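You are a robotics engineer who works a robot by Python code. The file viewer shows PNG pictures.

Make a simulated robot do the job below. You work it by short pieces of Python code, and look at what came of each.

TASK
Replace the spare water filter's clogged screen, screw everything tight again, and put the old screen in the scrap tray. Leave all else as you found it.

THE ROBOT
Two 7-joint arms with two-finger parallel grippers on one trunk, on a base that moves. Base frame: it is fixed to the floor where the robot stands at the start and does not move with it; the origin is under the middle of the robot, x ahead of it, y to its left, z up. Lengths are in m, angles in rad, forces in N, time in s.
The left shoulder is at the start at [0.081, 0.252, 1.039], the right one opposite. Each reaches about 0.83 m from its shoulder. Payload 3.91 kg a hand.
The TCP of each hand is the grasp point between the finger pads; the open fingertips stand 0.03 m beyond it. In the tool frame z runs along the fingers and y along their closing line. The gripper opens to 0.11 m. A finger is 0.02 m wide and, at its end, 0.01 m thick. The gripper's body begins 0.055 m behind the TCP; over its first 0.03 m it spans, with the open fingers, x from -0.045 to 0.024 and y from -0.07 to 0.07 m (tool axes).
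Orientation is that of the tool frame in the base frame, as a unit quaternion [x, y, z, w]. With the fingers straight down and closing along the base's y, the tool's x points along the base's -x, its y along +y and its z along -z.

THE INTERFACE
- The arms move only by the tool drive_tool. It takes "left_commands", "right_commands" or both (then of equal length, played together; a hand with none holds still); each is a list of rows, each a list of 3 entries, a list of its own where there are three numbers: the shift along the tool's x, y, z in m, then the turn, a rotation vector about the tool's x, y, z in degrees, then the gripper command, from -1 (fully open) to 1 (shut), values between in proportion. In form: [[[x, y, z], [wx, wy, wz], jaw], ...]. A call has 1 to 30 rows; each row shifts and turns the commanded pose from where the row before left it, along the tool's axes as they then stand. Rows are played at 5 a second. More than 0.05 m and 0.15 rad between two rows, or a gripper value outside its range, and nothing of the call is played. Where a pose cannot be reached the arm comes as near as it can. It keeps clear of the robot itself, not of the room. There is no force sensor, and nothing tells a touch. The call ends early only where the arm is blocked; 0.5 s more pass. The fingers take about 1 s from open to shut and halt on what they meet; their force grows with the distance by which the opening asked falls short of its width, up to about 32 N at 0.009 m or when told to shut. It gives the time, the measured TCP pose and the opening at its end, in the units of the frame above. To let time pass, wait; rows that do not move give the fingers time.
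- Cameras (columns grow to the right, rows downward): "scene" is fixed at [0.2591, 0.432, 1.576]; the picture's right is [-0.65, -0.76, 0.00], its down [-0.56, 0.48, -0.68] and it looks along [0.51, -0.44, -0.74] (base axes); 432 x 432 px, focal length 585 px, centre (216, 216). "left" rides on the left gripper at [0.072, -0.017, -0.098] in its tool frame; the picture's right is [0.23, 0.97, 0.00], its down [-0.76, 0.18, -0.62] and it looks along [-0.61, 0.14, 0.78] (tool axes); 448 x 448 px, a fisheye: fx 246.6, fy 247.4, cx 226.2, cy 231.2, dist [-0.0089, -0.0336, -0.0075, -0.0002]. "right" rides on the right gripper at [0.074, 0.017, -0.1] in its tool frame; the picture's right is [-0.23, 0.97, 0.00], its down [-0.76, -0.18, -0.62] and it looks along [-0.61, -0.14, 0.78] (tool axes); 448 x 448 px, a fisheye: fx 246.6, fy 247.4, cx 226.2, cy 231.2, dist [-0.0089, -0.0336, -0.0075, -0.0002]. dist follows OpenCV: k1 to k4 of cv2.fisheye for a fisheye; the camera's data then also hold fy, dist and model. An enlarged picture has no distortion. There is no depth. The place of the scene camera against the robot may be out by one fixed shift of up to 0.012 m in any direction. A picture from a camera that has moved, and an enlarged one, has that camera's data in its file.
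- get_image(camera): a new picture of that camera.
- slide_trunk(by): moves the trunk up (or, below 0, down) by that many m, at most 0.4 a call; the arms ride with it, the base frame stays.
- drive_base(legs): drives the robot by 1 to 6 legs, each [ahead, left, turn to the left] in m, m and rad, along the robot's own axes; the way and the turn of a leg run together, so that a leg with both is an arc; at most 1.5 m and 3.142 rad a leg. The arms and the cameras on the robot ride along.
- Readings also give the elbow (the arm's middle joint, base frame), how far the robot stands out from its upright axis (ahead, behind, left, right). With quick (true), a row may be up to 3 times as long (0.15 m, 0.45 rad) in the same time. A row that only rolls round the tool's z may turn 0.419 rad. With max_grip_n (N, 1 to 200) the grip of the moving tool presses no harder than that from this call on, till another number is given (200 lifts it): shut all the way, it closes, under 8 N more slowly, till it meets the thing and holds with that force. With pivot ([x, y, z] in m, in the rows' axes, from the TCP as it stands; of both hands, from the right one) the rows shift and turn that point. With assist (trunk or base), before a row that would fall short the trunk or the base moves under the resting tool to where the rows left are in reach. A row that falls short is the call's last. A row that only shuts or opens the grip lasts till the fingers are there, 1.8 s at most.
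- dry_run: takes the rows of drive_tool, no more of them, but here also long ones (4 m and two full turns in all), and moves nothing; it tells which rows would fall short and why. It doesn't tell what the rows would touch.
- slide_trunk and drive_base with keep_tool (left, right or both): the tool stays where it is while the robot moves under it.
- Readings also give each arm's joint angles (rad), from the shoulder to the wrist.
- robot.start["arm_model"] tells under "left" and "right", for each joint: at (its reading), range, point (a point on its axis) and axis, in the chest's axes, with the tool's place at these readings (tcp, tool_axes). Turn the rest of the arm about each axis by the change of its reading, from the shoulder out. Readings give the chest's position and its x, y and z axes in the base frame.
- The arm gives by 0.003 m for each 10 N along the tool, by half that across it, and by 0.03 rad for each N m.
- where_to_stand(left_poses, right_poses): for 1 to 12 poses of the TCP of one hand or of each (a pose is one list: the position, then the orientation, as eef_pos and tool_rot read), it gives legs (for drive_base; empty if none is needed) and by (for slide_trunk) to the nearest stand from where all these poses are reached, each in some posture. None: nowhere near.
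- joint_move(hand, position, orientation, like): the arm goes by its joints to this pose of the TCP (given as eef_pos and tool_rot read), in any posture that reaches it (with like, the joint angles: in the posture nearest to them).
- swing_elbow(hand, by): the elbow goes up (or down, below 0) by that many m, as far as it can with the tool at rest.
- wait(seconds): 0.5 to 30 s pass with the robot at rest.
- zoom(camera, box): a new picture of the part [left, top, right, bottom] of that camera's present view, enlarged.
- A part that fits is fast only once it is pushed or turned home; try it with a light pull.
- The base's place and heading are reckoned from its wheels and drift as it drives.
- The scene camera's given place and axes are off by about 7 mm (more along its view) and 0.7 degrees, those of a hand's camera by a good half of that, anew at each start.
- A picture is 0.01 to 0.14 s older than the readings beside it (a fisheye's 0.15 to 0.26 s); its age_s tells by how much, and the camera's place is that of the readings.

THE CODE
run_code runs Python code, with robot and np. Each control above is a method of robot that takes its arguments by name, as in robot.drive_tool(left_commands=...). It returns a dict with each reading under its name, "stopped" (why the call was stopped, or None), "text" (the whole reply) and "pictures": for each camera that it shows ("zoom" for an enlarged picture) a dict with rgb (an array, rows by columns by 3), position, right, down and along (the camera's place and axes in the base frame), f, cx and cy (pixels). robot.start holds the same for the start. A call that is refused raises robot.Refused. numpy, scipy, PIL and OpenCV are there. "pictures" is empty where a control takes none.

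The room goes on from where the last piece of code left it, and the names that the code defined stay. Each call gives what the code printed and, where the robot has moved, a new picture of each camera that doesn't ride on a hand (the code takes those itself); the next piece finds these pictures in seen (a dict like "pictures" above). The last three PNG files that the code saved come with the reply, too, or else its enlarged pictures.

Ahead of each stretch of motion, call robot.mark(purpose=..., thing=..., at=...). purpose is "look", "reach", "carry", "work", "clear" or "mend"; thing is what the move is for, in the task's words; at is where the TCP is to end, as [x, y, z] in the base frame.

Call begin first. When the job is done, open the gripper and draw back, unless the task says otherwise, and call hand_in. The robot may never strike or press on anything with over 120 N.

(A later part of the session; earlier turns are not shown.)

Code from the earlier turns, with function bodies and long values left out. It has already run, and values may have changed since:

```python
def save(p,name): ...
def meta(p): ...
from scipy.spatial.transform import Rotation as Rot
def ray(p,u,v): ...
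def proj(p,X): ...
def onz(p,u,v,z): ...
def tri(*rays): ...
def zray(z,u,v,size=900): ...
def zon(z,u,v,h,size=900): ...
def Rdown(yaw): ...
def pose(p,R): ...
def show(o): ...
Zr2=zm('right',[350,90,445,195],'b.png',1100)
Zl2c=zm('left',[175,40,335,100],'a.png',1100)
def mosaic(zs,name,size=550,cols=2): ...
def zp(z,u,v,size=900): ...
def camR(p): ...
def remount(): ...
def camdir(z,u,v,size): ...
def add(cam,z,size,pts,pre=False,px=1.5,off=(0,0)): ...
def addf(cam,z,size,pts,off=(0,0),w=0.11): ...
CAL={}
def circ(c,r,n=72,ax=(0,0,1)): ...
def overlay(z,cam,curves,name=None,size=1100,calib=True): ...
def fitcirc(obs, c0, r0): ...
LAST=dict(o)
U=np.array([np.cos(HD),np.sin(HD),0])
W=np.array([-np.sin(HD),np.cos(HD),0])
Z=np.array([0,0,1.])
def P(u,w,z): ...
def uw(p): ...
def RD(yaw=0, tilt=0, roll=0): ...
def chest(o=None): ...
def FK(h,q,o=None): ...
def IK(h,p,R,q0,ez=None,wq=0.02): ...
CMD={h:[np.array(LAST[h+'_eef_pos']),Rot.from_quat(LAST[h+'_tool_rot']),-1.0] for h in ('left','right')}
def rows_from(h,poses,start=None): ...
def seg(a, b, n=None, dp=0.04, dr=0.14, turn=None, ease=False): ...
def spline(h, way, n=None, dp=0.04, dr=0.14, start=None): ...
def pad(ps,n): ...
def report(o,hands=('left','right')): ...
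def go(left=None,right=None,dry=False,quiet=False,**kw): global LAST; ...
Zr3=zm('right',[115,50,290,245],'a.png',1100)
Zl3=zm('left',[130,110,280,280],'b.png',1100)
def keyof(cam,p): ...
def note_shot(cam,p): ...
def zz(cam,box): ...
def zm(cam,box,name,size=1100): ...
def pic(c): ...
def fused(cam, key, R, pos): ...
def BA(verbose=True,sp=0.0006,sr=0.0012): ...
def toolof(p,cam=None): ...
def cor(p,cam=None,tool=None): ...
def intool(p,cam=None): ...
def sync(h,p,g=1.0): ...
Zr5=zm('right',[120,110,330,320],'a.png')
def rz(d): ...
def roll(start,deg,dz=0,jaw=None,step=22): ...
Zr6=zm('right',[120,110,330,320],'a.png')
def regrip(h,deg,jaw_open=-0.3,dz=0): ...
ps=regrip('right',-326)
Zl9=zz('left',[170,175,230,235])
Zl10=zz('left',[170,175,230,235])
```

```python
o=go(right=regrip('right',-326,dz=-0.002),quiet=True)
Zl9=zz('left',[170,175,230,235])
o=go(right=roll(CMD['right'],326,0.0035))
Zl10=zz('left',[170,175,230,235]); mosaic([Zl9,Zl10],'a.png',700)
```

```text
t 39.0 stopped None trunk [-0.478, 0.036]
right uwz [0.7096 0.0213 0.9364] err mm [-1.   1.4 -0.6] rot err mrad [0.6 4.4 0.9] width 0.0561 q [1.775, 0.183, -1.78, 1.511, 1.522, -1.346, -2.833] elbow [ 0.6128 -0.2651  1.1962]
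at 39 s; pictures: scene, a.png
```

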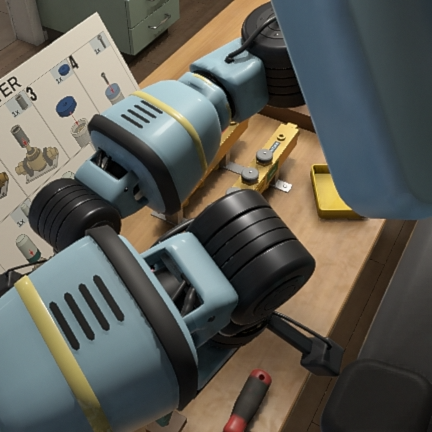

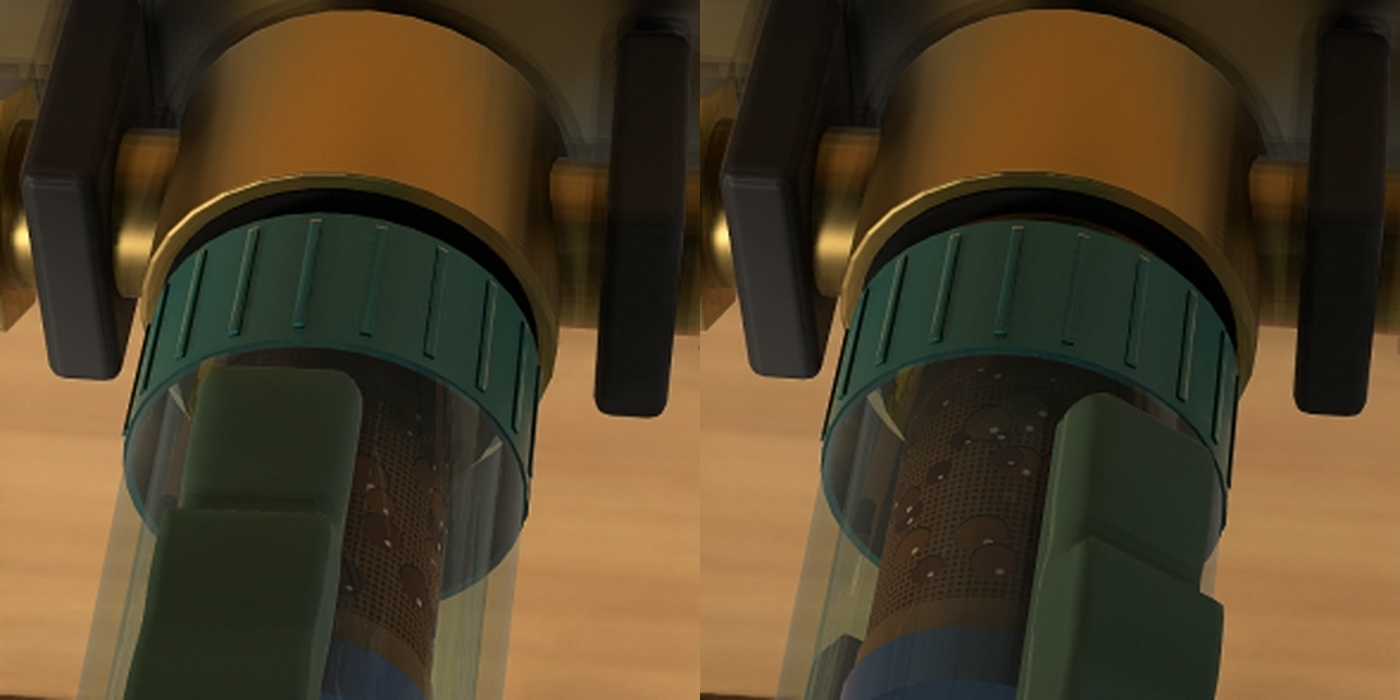

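```python
o=go(right=regrip('right',-326,dz=-0.0015),quiet=True)
Zl9=zz('left',[170,175,230,235])
o=go(right=roll(CMD['right'],326,0.0038))
Zl10=zz('left',[170,175,230,235]); mosaic([Zl9,Zl10],'a.png',700)
```

```text
t 47.0 stopped None trunk [-0.478, 0.036]
right uwz [0.7103 0.0191 0.9404] err mm [-0.3 -0.8  1.1] rot err mrad [ 0.  -0.  -4.8] width 0.0566 q [1.772, 0.187, -1.763, 1.517, 1.511, -1.363, -2.826] elbow [ 0.6129 -0.2658  1.1948]
at 47 s; pictures: scene, a.png
```

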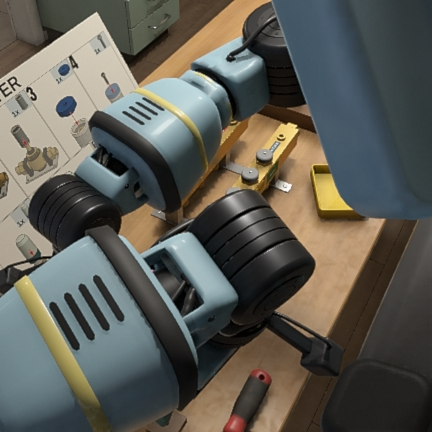

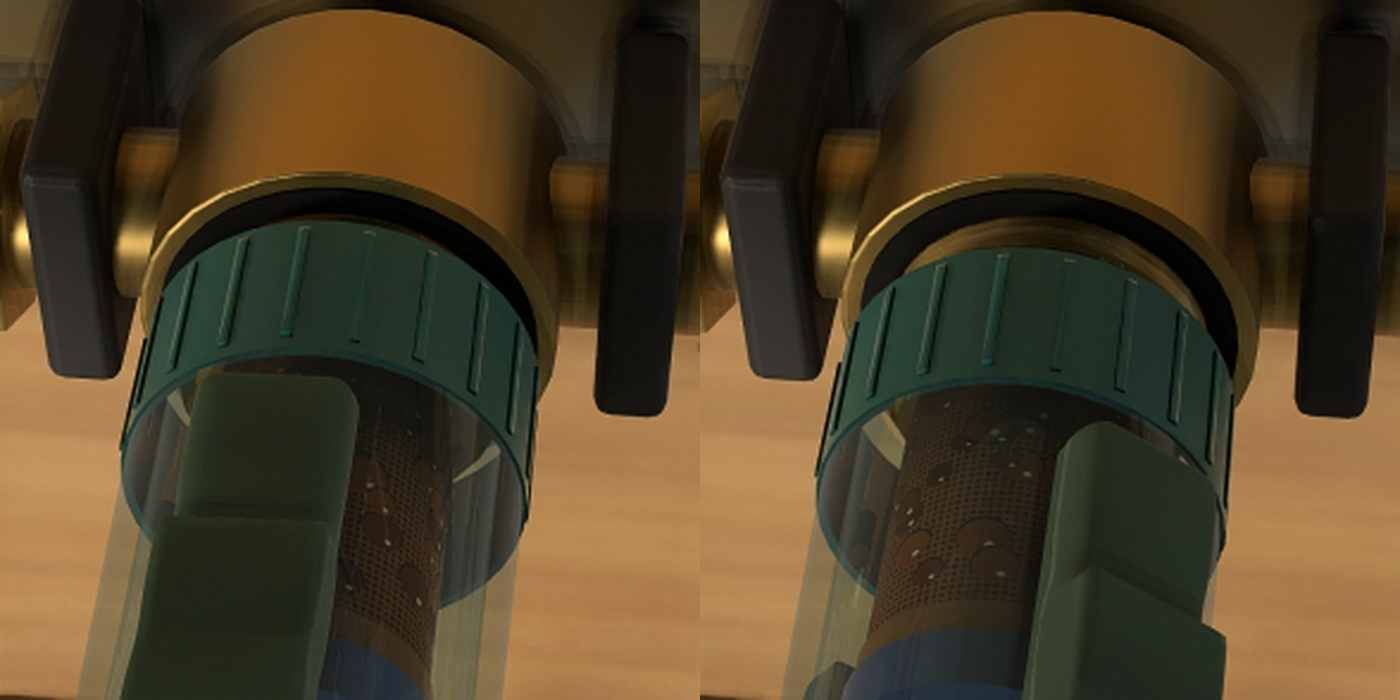

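```python
BA()
X=CAL['X']; Ax=X['screw']*[1,1,0]
cl=cor(Zl3,'left')
def hit_vert(z,u,v,xy,size=1100):
    o_,d_=zray(z,u,v,size); t=((np.array(xy[:2])-o_[:2])@d_[:2])/(d_[:2]@d_[:2]); return o_+t*d_
print('block bottom',hit_vert(cl,575,104,X['bNR']),X['bNR'],hit_vert(cl,738,115,X['bNL']),X['bNL'])
print('plate bottom',hit_vert(cl,318,385,X['pNR']),X['pNR'],'cardR',X['cardR'])
def hit_cyl(z,u,v,xy,r,size=1100):
    o_,d_=zray(z,u,v,size); f=o_[:2]-np.array(xy[:2]); a=d_[:2]@d_[:2]; b=2*f@d_[:2]; c=f@f-r*r
    return o_+d_*(-b-np.sqrt(b*b-4*a*c))/(2*a)
print('collar bottom start',hit_cyl(cl,545,556,Ax,0.0293),'top',hit_cyl(cl,540,630,Ax,0.0293))
c10=cor(Zl10); print('collar bottom now',hit_cyl(c10,330,247,Ax,0.0293,700),'body top',hit_cyl(c10,345,174,Ax,0.0315,700))
print(uw(CMD['right'][0]))
```

```text
rms 0.8157936632343172 fing [0.8 1.4 0.7 0.8 0.8 0.7 0.4 2.9 0.6 1.  1.1 0.1 1.3 0.8]
[]
left [ 0.     -0.0065 -0.0122  0.0017  0.0063  0.0018] [0.0004 0.0011 0.0016 0.002  0.0019 0.0016]
right [0.0045 0.0037 0.0019 0.0039 0.0034 0.0017] [0.0002 0.0011 0.0016 0.002  0.0013 0.0013]
scene [ 0.007  -0.0053  0.0159  0.0046  0.0024 -0.0078] [0.002  0.0024 0.0023 0.0025 0.0022 0.0019]
base [ 0.0036  0.0018 -0.0019] finger [0.0095 0.0008 0.0292]
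screw [0.7107 0.0208 0.9471] [0.0004 0.0004 0.0018]
hole [0.6056 0.0459 0.814 ] [0.0005 0.0004 0.0018]
boltL [0.6797 0.0809 0.8062] [0.0005 0.0005 0.0019]
block bottom [0.5401 0.2287 0.7999] [0.5401 0.2287 0.8129] [0.5263 0.2662 0.7989] [0.5263 0.266  0.8133]
plate bottom [0.6464 0.1879 0.8003] [0.6465 0.1884 0.8038] cardR [0.5925 0.3988 0.8042]
collar bottom start [0.6309 0.2585 0.8566] top [0.6304 0.2602 0.8854]
collar bottom now [0.6316 0.2563 0.8703] body top [0.6293 0.2563 0.857 ]
[0.7106 0.0199 0.9393]
at 47 s; pictures: none, as the robot has not moved
```

```python
def path_yaw(h,way,n=None,dp=0.04,step=22,start=None):
    # vertical tool; way: (p, cumulative yaw turn in deg ccw from the start, jaw)
    from scipy.interpolate import PchipInterpolator
    p0,R0_,j0=start or CMD[h]; w=[(p0,0,j0)]+list(way)
    L=np.cumsum([0]+[max(np.linalg.norm(b[0]-a[0])/dp,abs(a[1]-b[1])/step,1e-3) for a,b in zip(w,w[1:])])
    pc=PchipInterpolator(L,np.array([uw(x[0]) for x in w])); m=n or int(np.ceil(L[-1]))
    while True:
        ts=np.linspace(0,L[-1],m+1)[1:]; ts[-1]=L[-1]
        out=[(P(*pc(t)),R0_*rz(-np.interp(t,L,[x[1] for x in w])),w[min(len(w)-1,np.searchsorted(L,t-1e-9))][2]) for t in ts]
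        pp=[p0]+[x[0] for x in out]
        if max(np.linalg.norm(b-a) for a,b in zip(pp,pp[1:]))<0.049: return out
        m+=1
BOWL=P(0.555,-0.22,0)
p,R,_=CMD['right']
ps=[(p+Z*d,R,1) for d in (0.008,0.03,0.06,0.09)]
ps+=path_yaw('right',[(P(0.69,-0.05,1.04),-60,1),(P(0.60,-0.19,1.01),-170,1),(BOWL+Z*0.94,-239,1)],start=ps[-1])
ps+=seg(ps[-1],(BOWL+Z*0.872,ps[-1][1],1),n=4,ease=True); ps.append((BOWL+Z*0.8688,ps[-1][1],1))
go(right=ps,dry=True)
robot.mark(purpose='carry',thing='filter bowl',at=list(BOWL+Z*0.869))
o=go(right=ps)
L11=pic('left'); save(L11,'l.png')
def zat(cam,X,half,name=None,size=1100):
    p=pic(cam); uv=proj(cor(p),X); box=[uv[0]-half,uv[1]-half,uv[0]+half,uv[1]+half]
    return zm(cam,box,name,size) if name else zz(cam,box)
Zs11=zat('scene',BOWL+Z*0.82,40,'a.png',800)
Zl11=zat('left',Ax+Z*0.9,45,'b.png')
```

```text
20 rows: every row is in reach
Traceback (most recent call last):
  File "code35", line 21, in <module>
    o=go(right=ps)
  File "code20", line 72, in go
    o=robot.drive_tool(**{h+'_commands':rows_from(h,x[i:i+30]) for h,x in ps.items()},**kw); LAST=dict(o)
Refused: row 5 steps farther than a row can; nothing moved
at 47 s; pictures: scene
```

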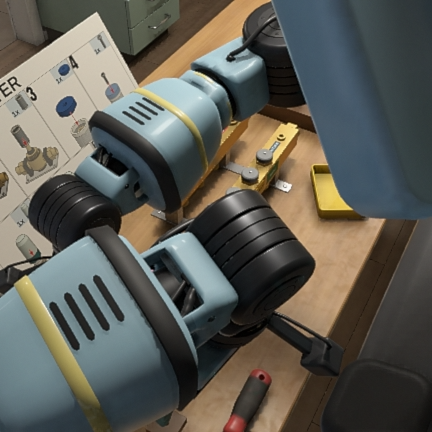

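```python
def zat(cam,X,half,name=None,size=1100):
    p=pic(cam); uv=proj(cor(p),X); box=[uv[0]-half,uv[1]-half,uv[0]+half,uv[1]+half]
    return zm(cam,box,name,size) if name else zz(cam,box)
p,R,_=CMD['right']
ps=[(p+Z*0.008,R,1)]+[(p+Z*d,R*rz(8.4*(i+1)),1) for i,d in enumerate((0.025,0.047,0.07,0.09))]
ps+=path_yaw('right',[(P(0.69,-0.05,1.04),-35,1),(P(0.60,-0.19,1.01),-100,1),(BOWL+Z*0.94,-140,1),(BOWL+Z*0.885,-165,1)],start=ps[-1],step=8.4)
ps+=[(BOWL+Z*z,ps[-1][1],1) for z in (0.876,0.871,0.8688)]
print(len(ps))
o=go(right=ps)
Zs11=zat('scene',BOWL+Z*0.82,40,'a.png',800)
Zl11=zat('left',Ax+Z*0.9,45,'b.png')
Zl11b=zat('left',BOWL+Z*0.82,25,'c.png',800)
```

```text
28
t 53.0 stopped None trunk [-0.478, 0.036]
right uwz [ 0.5541 -0.2201  0.8695] err mm [-0.9 -0.1  0.7] rot err mrad [-2.3  1.6 -6.7] width 0.0566 q [1.628, 1.0, -1.943, 2.302, 1.094, -1.255, 0.705] elbow [ 0.4787 -0.4978  1.1706]
at 53 s; pictures: scene, a.png, b.png, c.png
```

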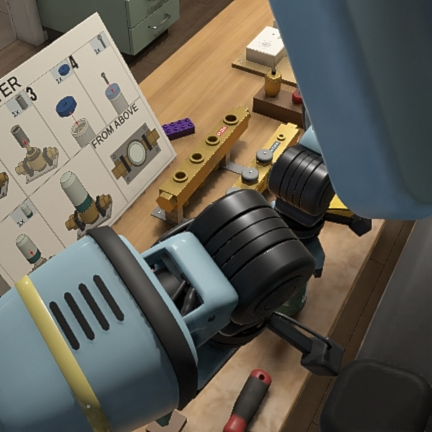

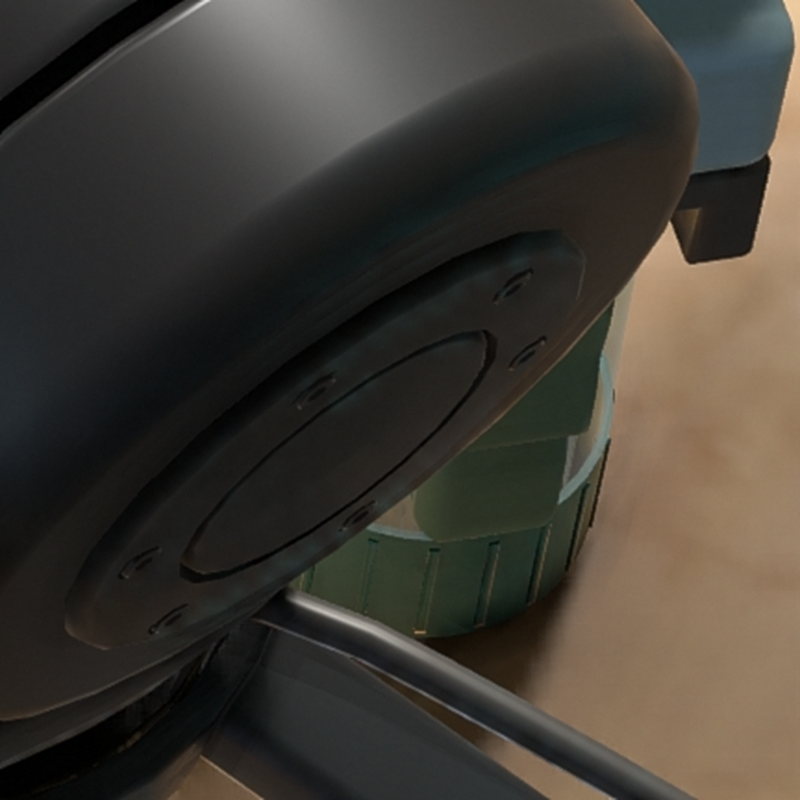

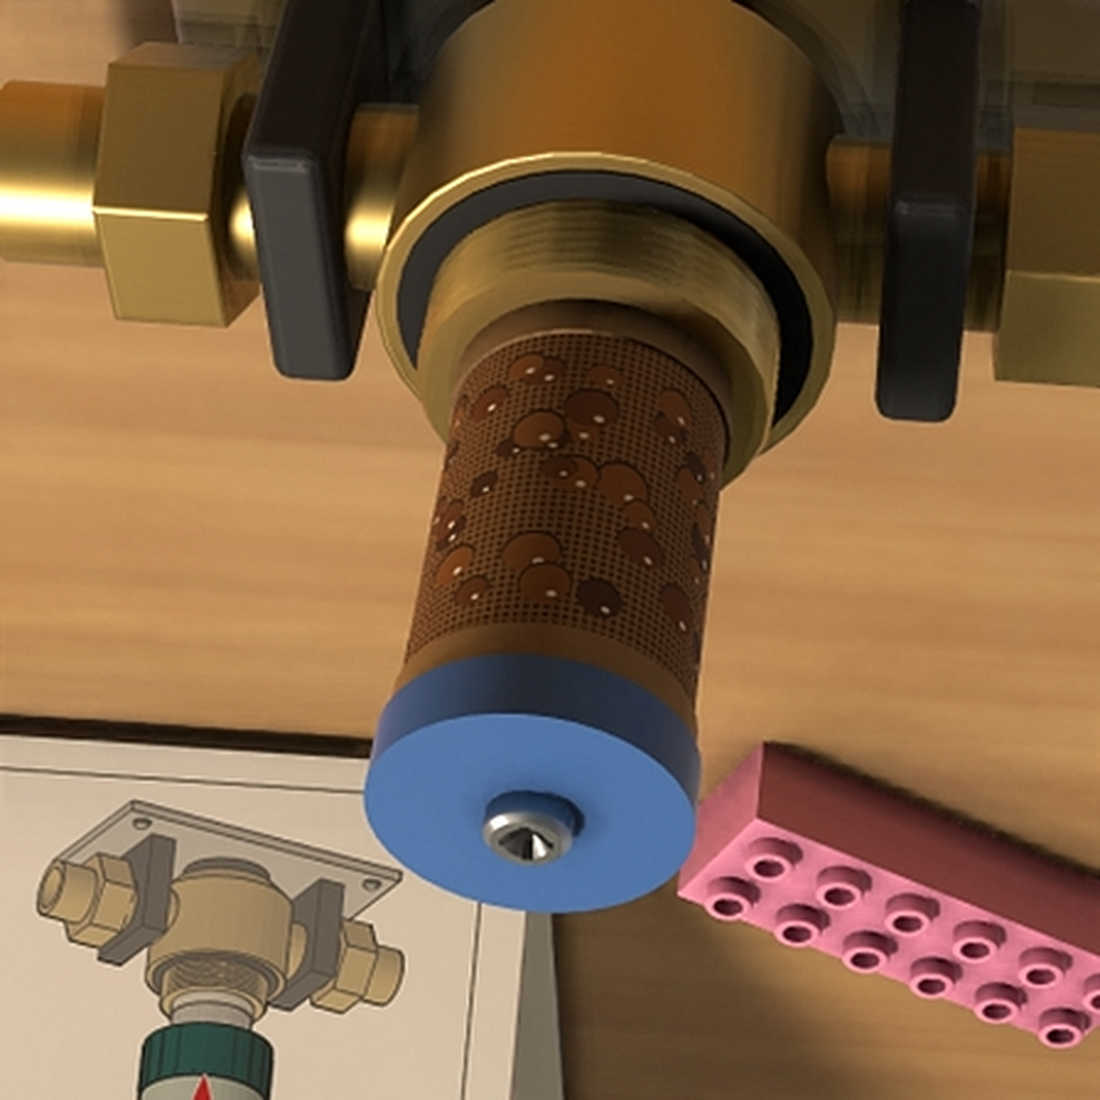

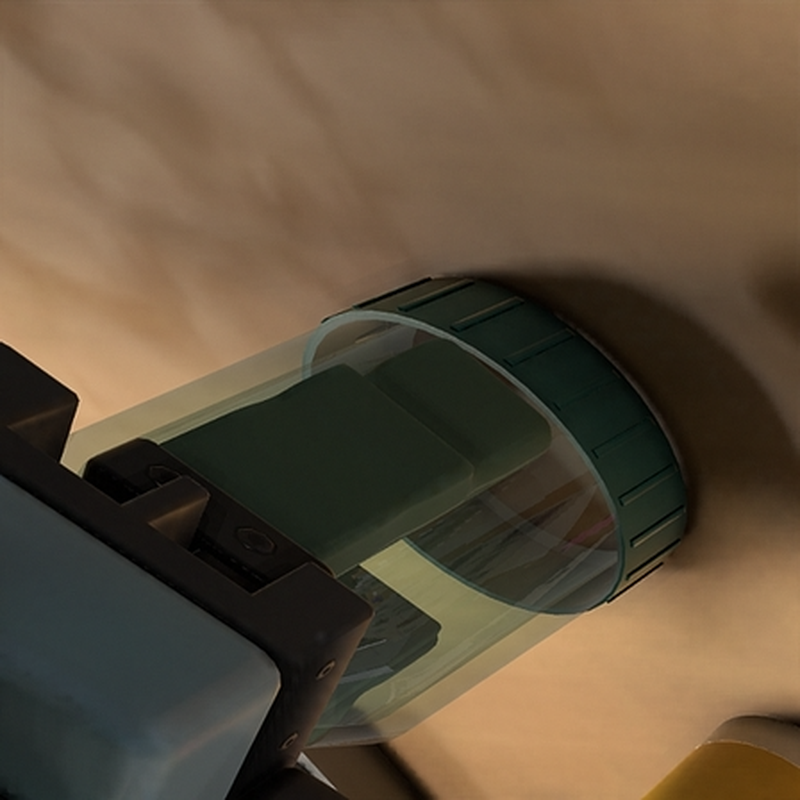

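```python
Zl12=zm('left',[125,60,285,110],'a.png',1200)
Zl12b=zat('left',P(0.52,0.10,0.803),12,'b.png',700)
Zs12=zm('scene',[205,362,275,432],'c.png',800)
```

```text
at 53 s; pictures: a.png, b.png, c.png
```

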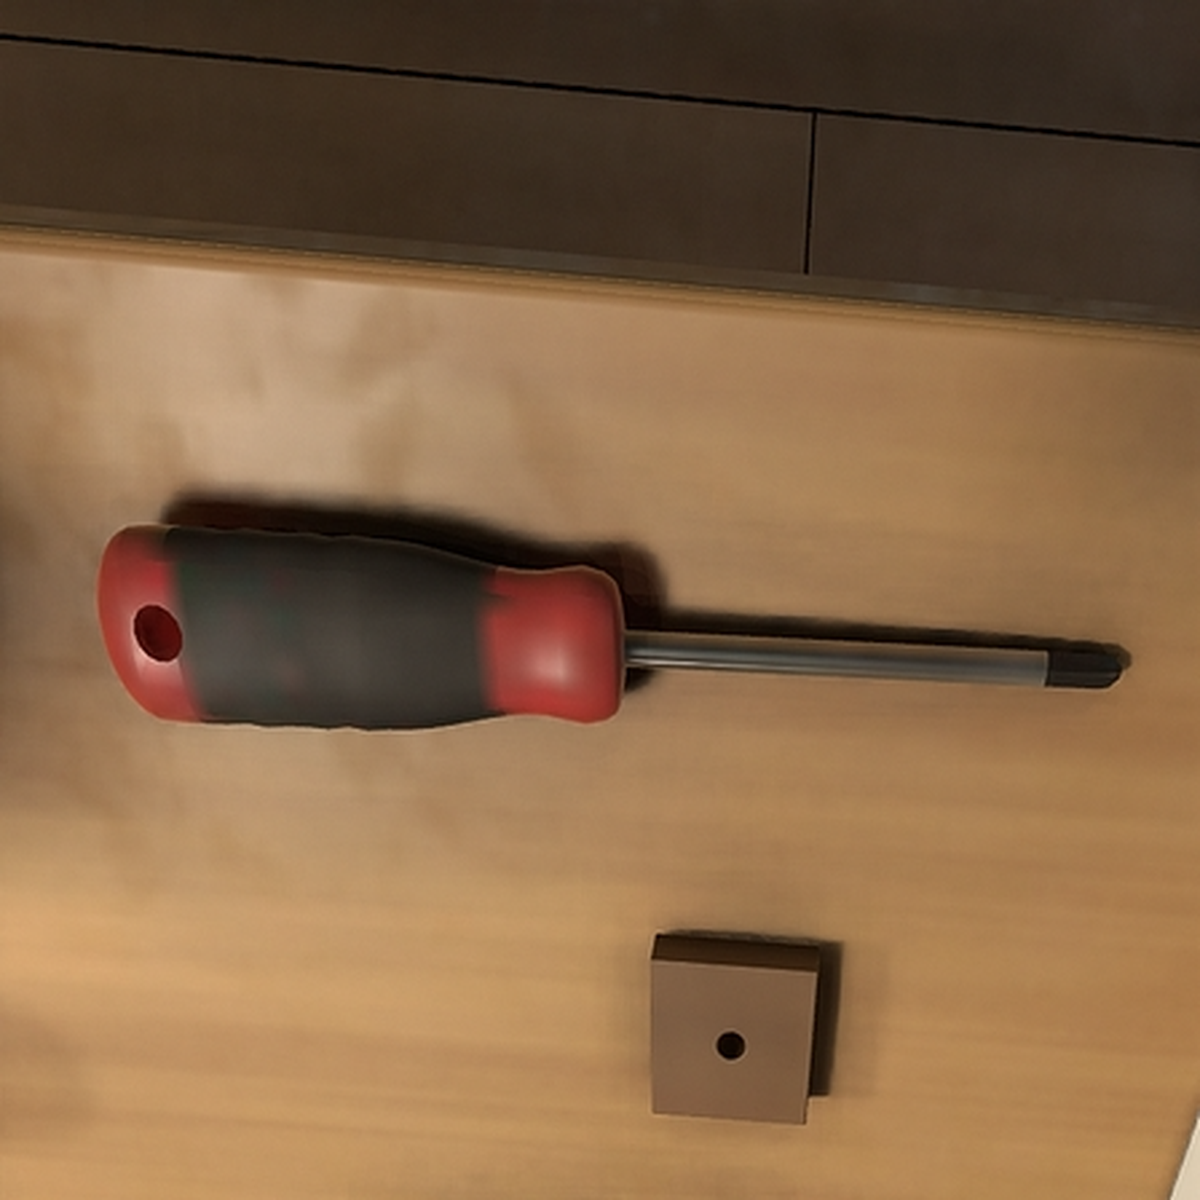

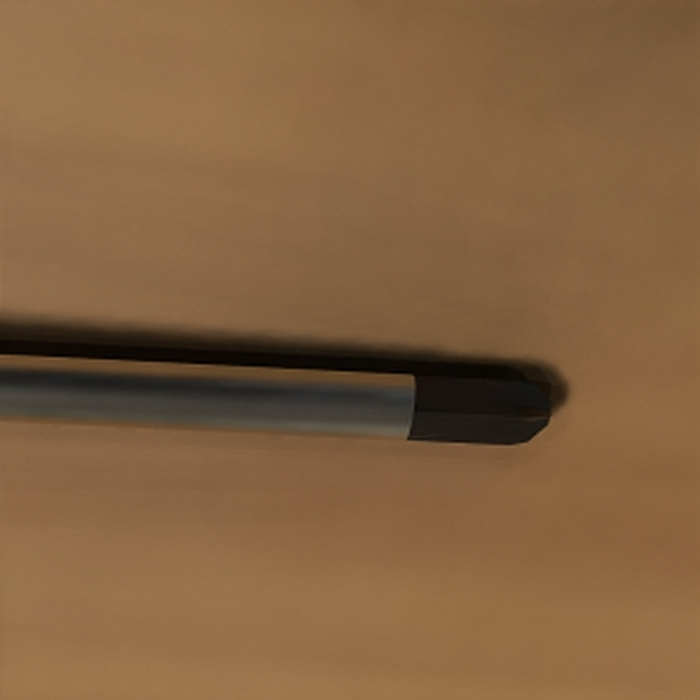

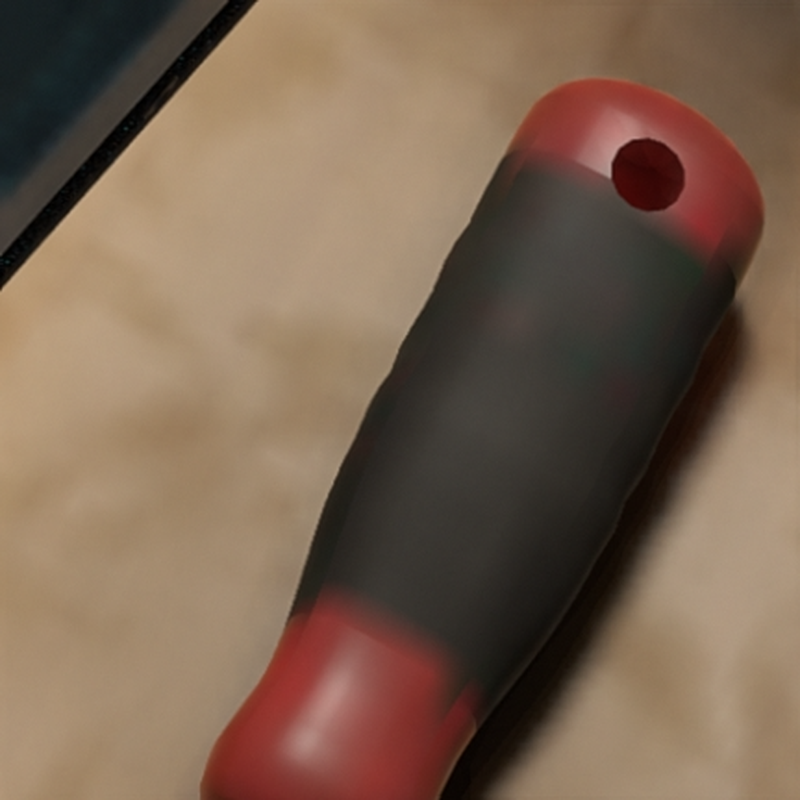

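```python
c12=cor(Zl12); c2c=cor(Zl2c,'left'); cr2=cor(Zr2,'right'); cs12=cor(Zs12); cr3=cor(Zr3,'right')
tip,e=tri(zray(c12,1122,670,1200),zray(c2c,731,719,1100),zray(cr2,671,577,1100)); print('tip',uw(tip),e)
bl,e=tri(zray(c12,1047,668,1200),zray(c2c,683,708,1100),zray(cr2,647,584,1100)); print('black start',uw(bl),e)
root,e=tri(zray(c12,626,649,1200),zray(c2c,411,629,1100),zray(cr2,492,627,1100)); print('root',uw(root),e)
ax=(tip-root)/np.linalg.norm(tip-root); print(uw(ax))
def axdist(z,u,v,size,p0,ax):
    o_,d_=zray(z,u,v,size); n=np.cross(ax,d_); n/=np.linalg.norm(n)
    t=np.linalg.lstsq(np.c_[ax,-d_],o_-p0,rcond=None)[0]; return round(t[0],4),round((o_-p0)@n,4)
for a,b in (((140,526),(165,720)),((250,535),(270,725)),((370,537),(380,728)),((440,549),(440,724)),((520,567),(510,714)),((590,566),(590,722)),((800,637),(800,675))):
    print(axdist(c12,*a,1200,root,ax),axdist(c12,*b,1200,root,ax))
print('butt',axdist(c12,100,610,1200,root,ax),axdist(cs12,675,100,800,root,ax),axdist(c2c,47,525,1100,root,ax))
for a,b in (((540,100),(762,225)),((440,272),(690,375)),((330,495),(590,575)),((285,630),(480,718))):
    print(axdist(cs12,*a,800,root,ax),axdist(cs12,*b,800,root,ax))
```

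```text
tip [0.5222 0.124  0.8059] [0.0002722617029618874, 0.0002467968339350548, 9.987010620450685e-05]
black start [0.5223 0.1078 0.8102] [0.0007017517481581615, 0.0008229230968896077, 0.00039993496173863687]
root [0.5224 0.0225 0.8198] [0.0007537901092333487, 0.0018687158321907572, 0.0012128762844156634]
[-0.0025  0.9908 -0.1356]
(np.float64(-0.0892), np.float64(0.0169)) (np.float64(-0.0912), np.float64(-0.0134))
(np.float64(-0.0696), np.float64(0.0163)) (np.float64(-0.0711), np.float64(-0.0137))
(np.float64(-0.0476), np.float64(0.0167)) (np.float64(-0.0497), np.float64(-0.0137))
(np.float64(-0.0348), np.float64(0.0154)) (np.float64(-0.0378), np.float64(-0.0127))
(np.float64(-0.02), np.float64(0.0131)) (np.float64(-0.0237), np.float64(-0.0107))
(np.float64(-0.0066), np.float64(0.0137)) (np.float64(-0.0078), np.float64(-0.0117))
(np.float64(0.0348), np.float64(0.0037)) (np.float64(0.035), np.float64(-0.0026))
butt (np.float64(-0.0995), np.float64(0.004)) (np.float64(-0.0993), np.float64(-0.0004)) (np.float64(-0.1016), np.float64(-0.0033))
(np.float64(-0.0909), np.float64(-0.0146)) (np.float64(-0.091), np.float64(0.0153))
(np.float64(-0.0665), np.float64(-0.0154)) (np.float64(-0.0708), np.float64(0.0158))
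(np.float64(-0.0372), np.float64(-0.0146)) (np.float64(-0.0444), np.float64(0.0159))
(np.float64(-0.0212), np.float64(-0.0119)) (np.float64(-0.0239), np.float64(0.0121))
at 53 s; pictures: none, as the robot has not moved
```

```python
def RU(d): return Rot.from_rotvec(U*np.radians(d))
dH=(W-Z)/np.sqrt(2); G=P(0.54,-0.02,0.99); RrH=RU(45)*RD(-90)
p,R,_=CMD['right']
pr=[(p,R,-0.35),(p+Z*0.02,R,-0.35),(p+Z*0.055,R*rz(4),-0.35),(p+Z*0.09,R*rz(12),-0.35)]
pr+=spline('right',[(G-dH*0.16,RrH,-0.1)],start=pr[-1])
pl=[tuple(CMD['left'])]*4+spline('left',[(P(0.5224,0.0065,0.89),RD(-90),-0.1)],n=len(pr)-6)
go(left=pl,right=pr,dry=True)
for h,ps in (('left',pl),('right',pr)):
    q=np.array(LAST[h+'_joint angles'])
    for x in ps: q,e1,e2,pts=IK(h,x[0],x[1],q)
    print(h,q,uw(pts[3]),uw(pts[5]))
```

```text
20 rows: every row is in reach
left [ 1.6512  0.1549 -1.874   2.0537  1.2407 -1.3733  0.3904] [0.6101 0.294  1.1499] [0.5224 0.0064 1.0801]
right [ 1.9404  1.2926 -1.6121  2.5066  1.9608 -0.8551  2.6599] [ 0.4046 -0.5448  1.2331] [ 0.54   -0.2675  1.2375]
at 53 s; pictures: scene
```

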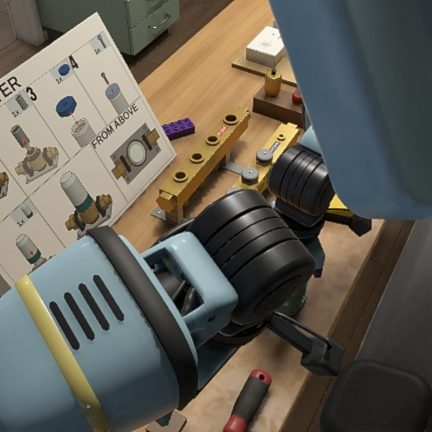

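```python
G=P(0.565,-0.01,0.99)
pr=pr[:4]+spline('right',[(G-dH*0.155,RrH,-0.1)],start=pr[3])
pl=[tuple(CMD['left'])]*4+spline('left',[(P(0.5224,0.0065,0.89),RD(-90),-0.1)],n=len(pr)-6)
robot.mark(purpose='reach',thing='screwdriver',at=list(P(0.5224,0.0065,0.833)))
o=go(left=pl,right=pr)
L13=pic('left'); R13=pic('right'); save(R13,'r.png')
Zl13=zm('left',[130,40,330,290],'a.png')
```

```text
t 57.7 stopped None trunk [-0.478, 0.036]
left uwz [0.5229 0.0078 0.8899] err mm [ 0.5  1.3 -0.1] rot err mrad [-2.8  0.5 -0.6] width 0.0606 q [1.644, 0.164, -1.868, 2.056, 1.234, -1.379, 0.38] elbow [0.6075 0.2927 1.1455]
right uwz [ 0.5647 -0.1194  1.1009] err mm [-0.3  0.2  1.3] rot err mrad [ 0.6  3.8 -5.3] width 0.0604 q [1.915, 1.199, -1.599, 2.424, 1.937, -0.846, 2.683] elbow [ 0.4322 -0.5327  1.2352]
at 58 s; pictures: scene, r.png, a.png
```

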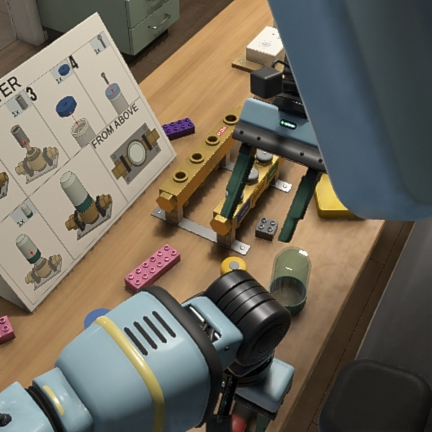

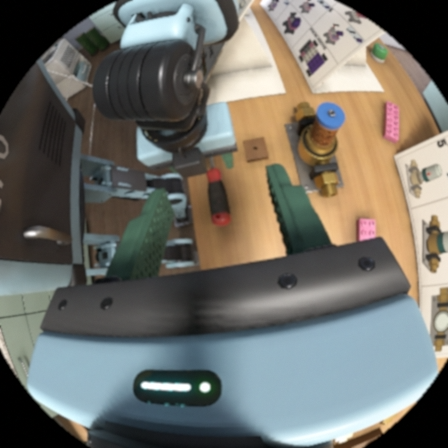

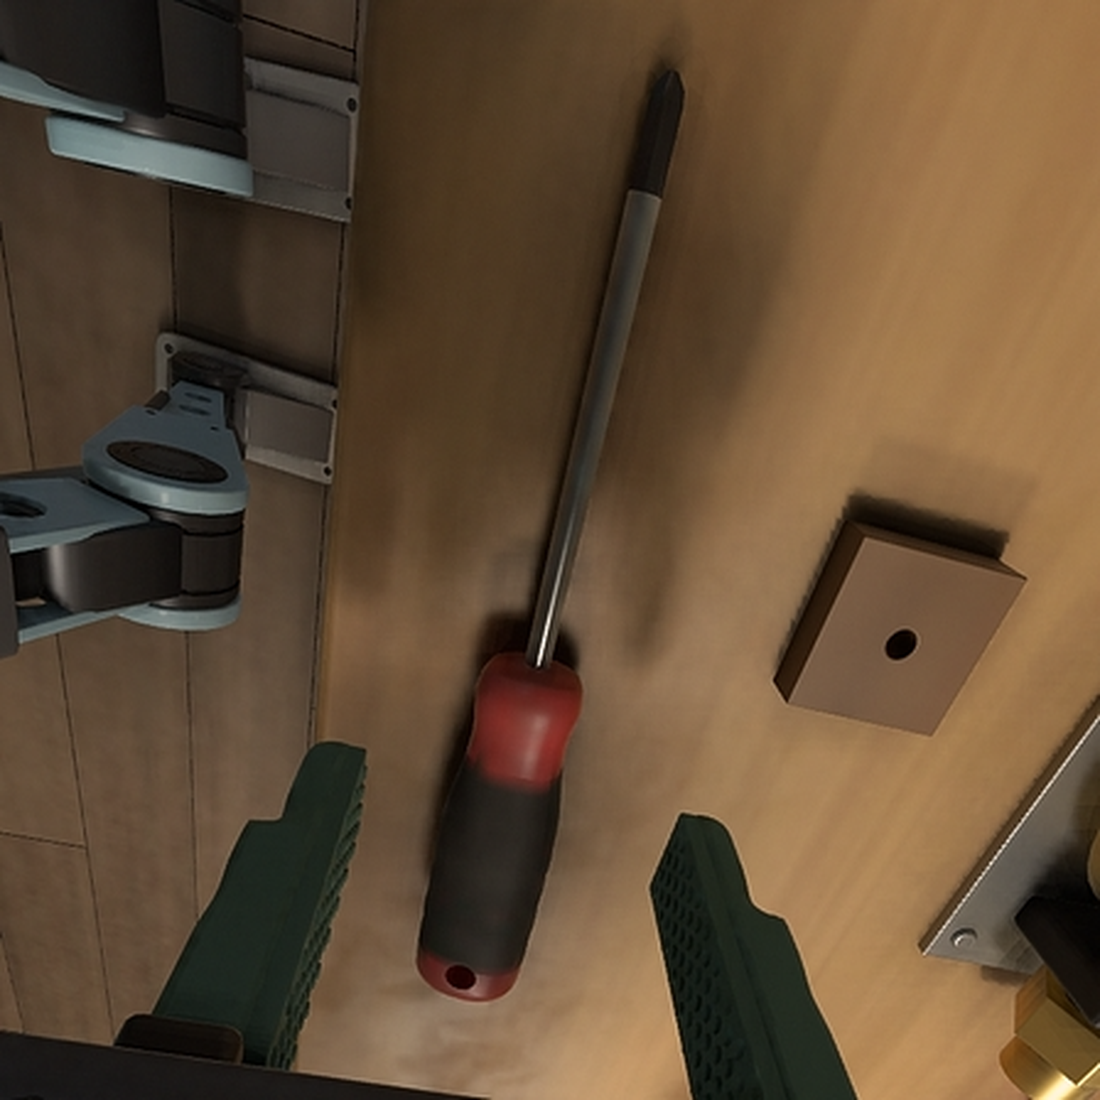

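```python
add('left',Zl13,1100,dict(hole=(901,644),bNL=(864,535),bFL=(1026,578),bFR=(933,737),bNR=(787,702),boltR=(965,939),sdhole=(460,977),tip=(673,69),blk=(645,194)))
addf('left',Zl13,1100,{(1,-1):(366,748),(1,1):(681,812),(-1,1):(649,888)},w=0.0606)
add('left',Zl12,1200,dict(hole=(731,1045),sdhole=(158,632),tip=(1122,670),blk=(1047,668)),px=2)
add('left',Zl2c,1100,dict(tip=(731,719),blk=(683,708)),px=2)
add('right',Zr2,1100,dict(tip=(671,577),blk=(647,584)),px=2)
BA(); X=CAL['X']
print(uw(X['tip']),uw(X['blk']),uw(X['sdhole']))
c13=cor(Zl13); c12=cor(Zl12)
root,e=tri(zray(c13,538,665,1100),zray(c12,626,649,1200)); print(uw(root),e)
pt,Rt=toolof(Zl13); print('tool',uw(pt),uw(pt-CMD['left'][0]),uw((Rt*CMD['left'][1].inv()).as_rotvec()))
```

```text
rms 0.8197194781783991 fing [0.6 1.3 0.8 0.6 0.6 0.6 0.5 3.3 0.8 0.8 1.  0.2 1.4 0.7 0.4 0.4 1.2]
[]
left [ 0.0002 -0.0068 -0.0122  0.0014  0.0061  0.001 ] [0.0003 0.001  0.0014 0.0018 0.0017 0.0014]
right [0.0046 0.0034 0.002  0.0031 0.0035 0.0011] [0.0002 0.001  0.0014 0.0018 0.0013 0.0012]
scene [ 0.0073 -0.0046  0.0157  0.0054  0.0021 -0.0083] [0.0019 0.0022 0.0019 0.0023 0.0022 0.0017]
base [ 0.0036  0.0023 -0.0021] finger [0.0096 0.0009 0.0296]
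screw [0.7107 0.0208 0.9467] [0.0004 0.0003 0.0017]
hole [0.6055 0.0458 0.8134] [0.0004 0.0004 0.0017]
boltL [0.6797 0.0808 0.8058] [0.0005 0.0004 0.0018]
[0.5222 0.1236 0.806 ] [0.5222 0.1075 0.8096] [ 0.5222 -0.0668  0.8313]
[0.524  0.0214 0.8125] [4.831065055638173e-05, 4.831065055629692e-05]
tool [0.5221 0.0079 0.8905] [-0.0003  0.0014  0.0005] [-0.0028 -0.0002 -0.001 ]
at 58 s; pictures: none, as the robot has not moved
```

```python
sync('left',Zl13,0.7)
SDP=(P(0.5224,0.0054,0.833),RD(-90))
pl=seg(CMD['left'],(SDP[0],SDP[1],-0.1),n=4,ease=True); pl.append((SDP[0],SDP[1],1))
o=go(left=pl)
Zl14=zm('left',[130,20,330,290],'a.png')
```

```text
t 59.6 stopped None trunk [-0.478, 0.036]
left uwz [0.5227 0.0051 0.8324] err mm [ 0.3 -0.3 -0.6] rot err mrad [-2.8  0.5 -0.6] width 0.0266 q [1.555, 0.14, -1.962, 1.95, 1.127, -1.297, 0.358] elbow [0.5996 0.289  1.1155]
at 60 s; pictures: scene, a.png
```

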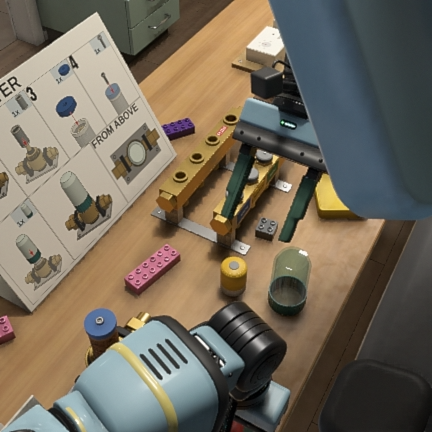

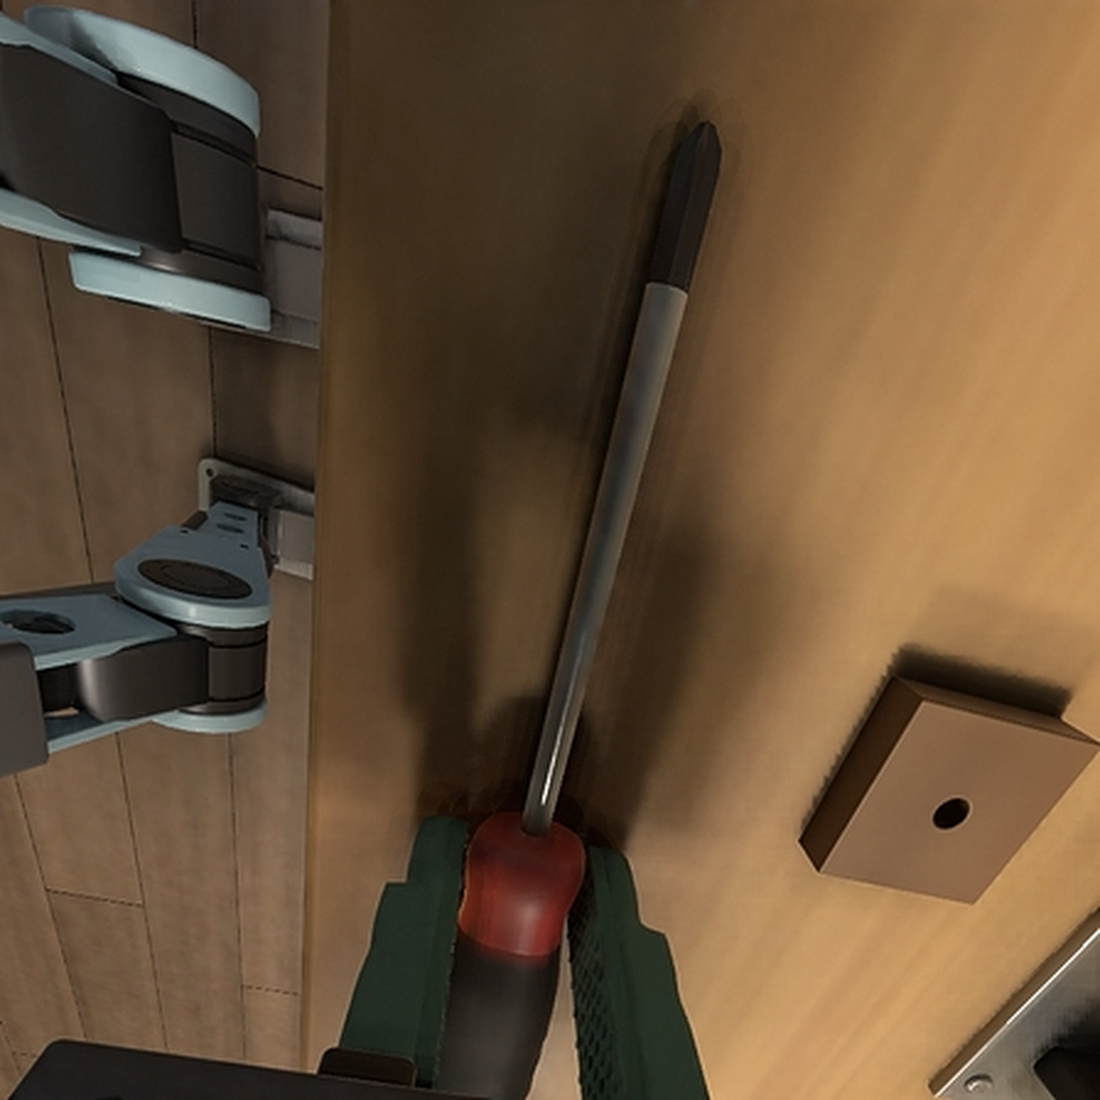

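```python
RlH=RU(-40.8)*RD(-90); PlH=G-RlH.apply([0,0,0.0185])
p,R,_=CMD['left']
pl=[(p+Z*0.012,R,1)]+spline('left',[(p+Z*0.07+U*0.005,RU(-10)*R,1),(PlH,RlH,1)],start=(p+Z*0.012,R,1),dp=0.03,dr=0.12)
robot.mark(purpose='carry',thing='screwdriver',at=list(PlH))
o=go(left=pl)
Zl15=zm('left',[130,20,330,290],'a.png'); Zr15=zm('right',[140,90,320,270],'b.png')
Zs15=zat('scene',G,70,'c.png')
```

```text
t 61.7 stopped None trunk [-0.478, 0.036]
left uwz [0.5649 0.0023 1.0043] err mm [-0.1  0.2  0.3] rot err mrad [ 1.4 -2.1 -1.9] width 0.0266 q [1.611, 0.604, -1.607, 2.269, 1.232, -0.859, 0.127] elbow [0.5662 0.4362 1.159 ]
at 62 s; pictures: scene, a.png, b.png, c.png
```

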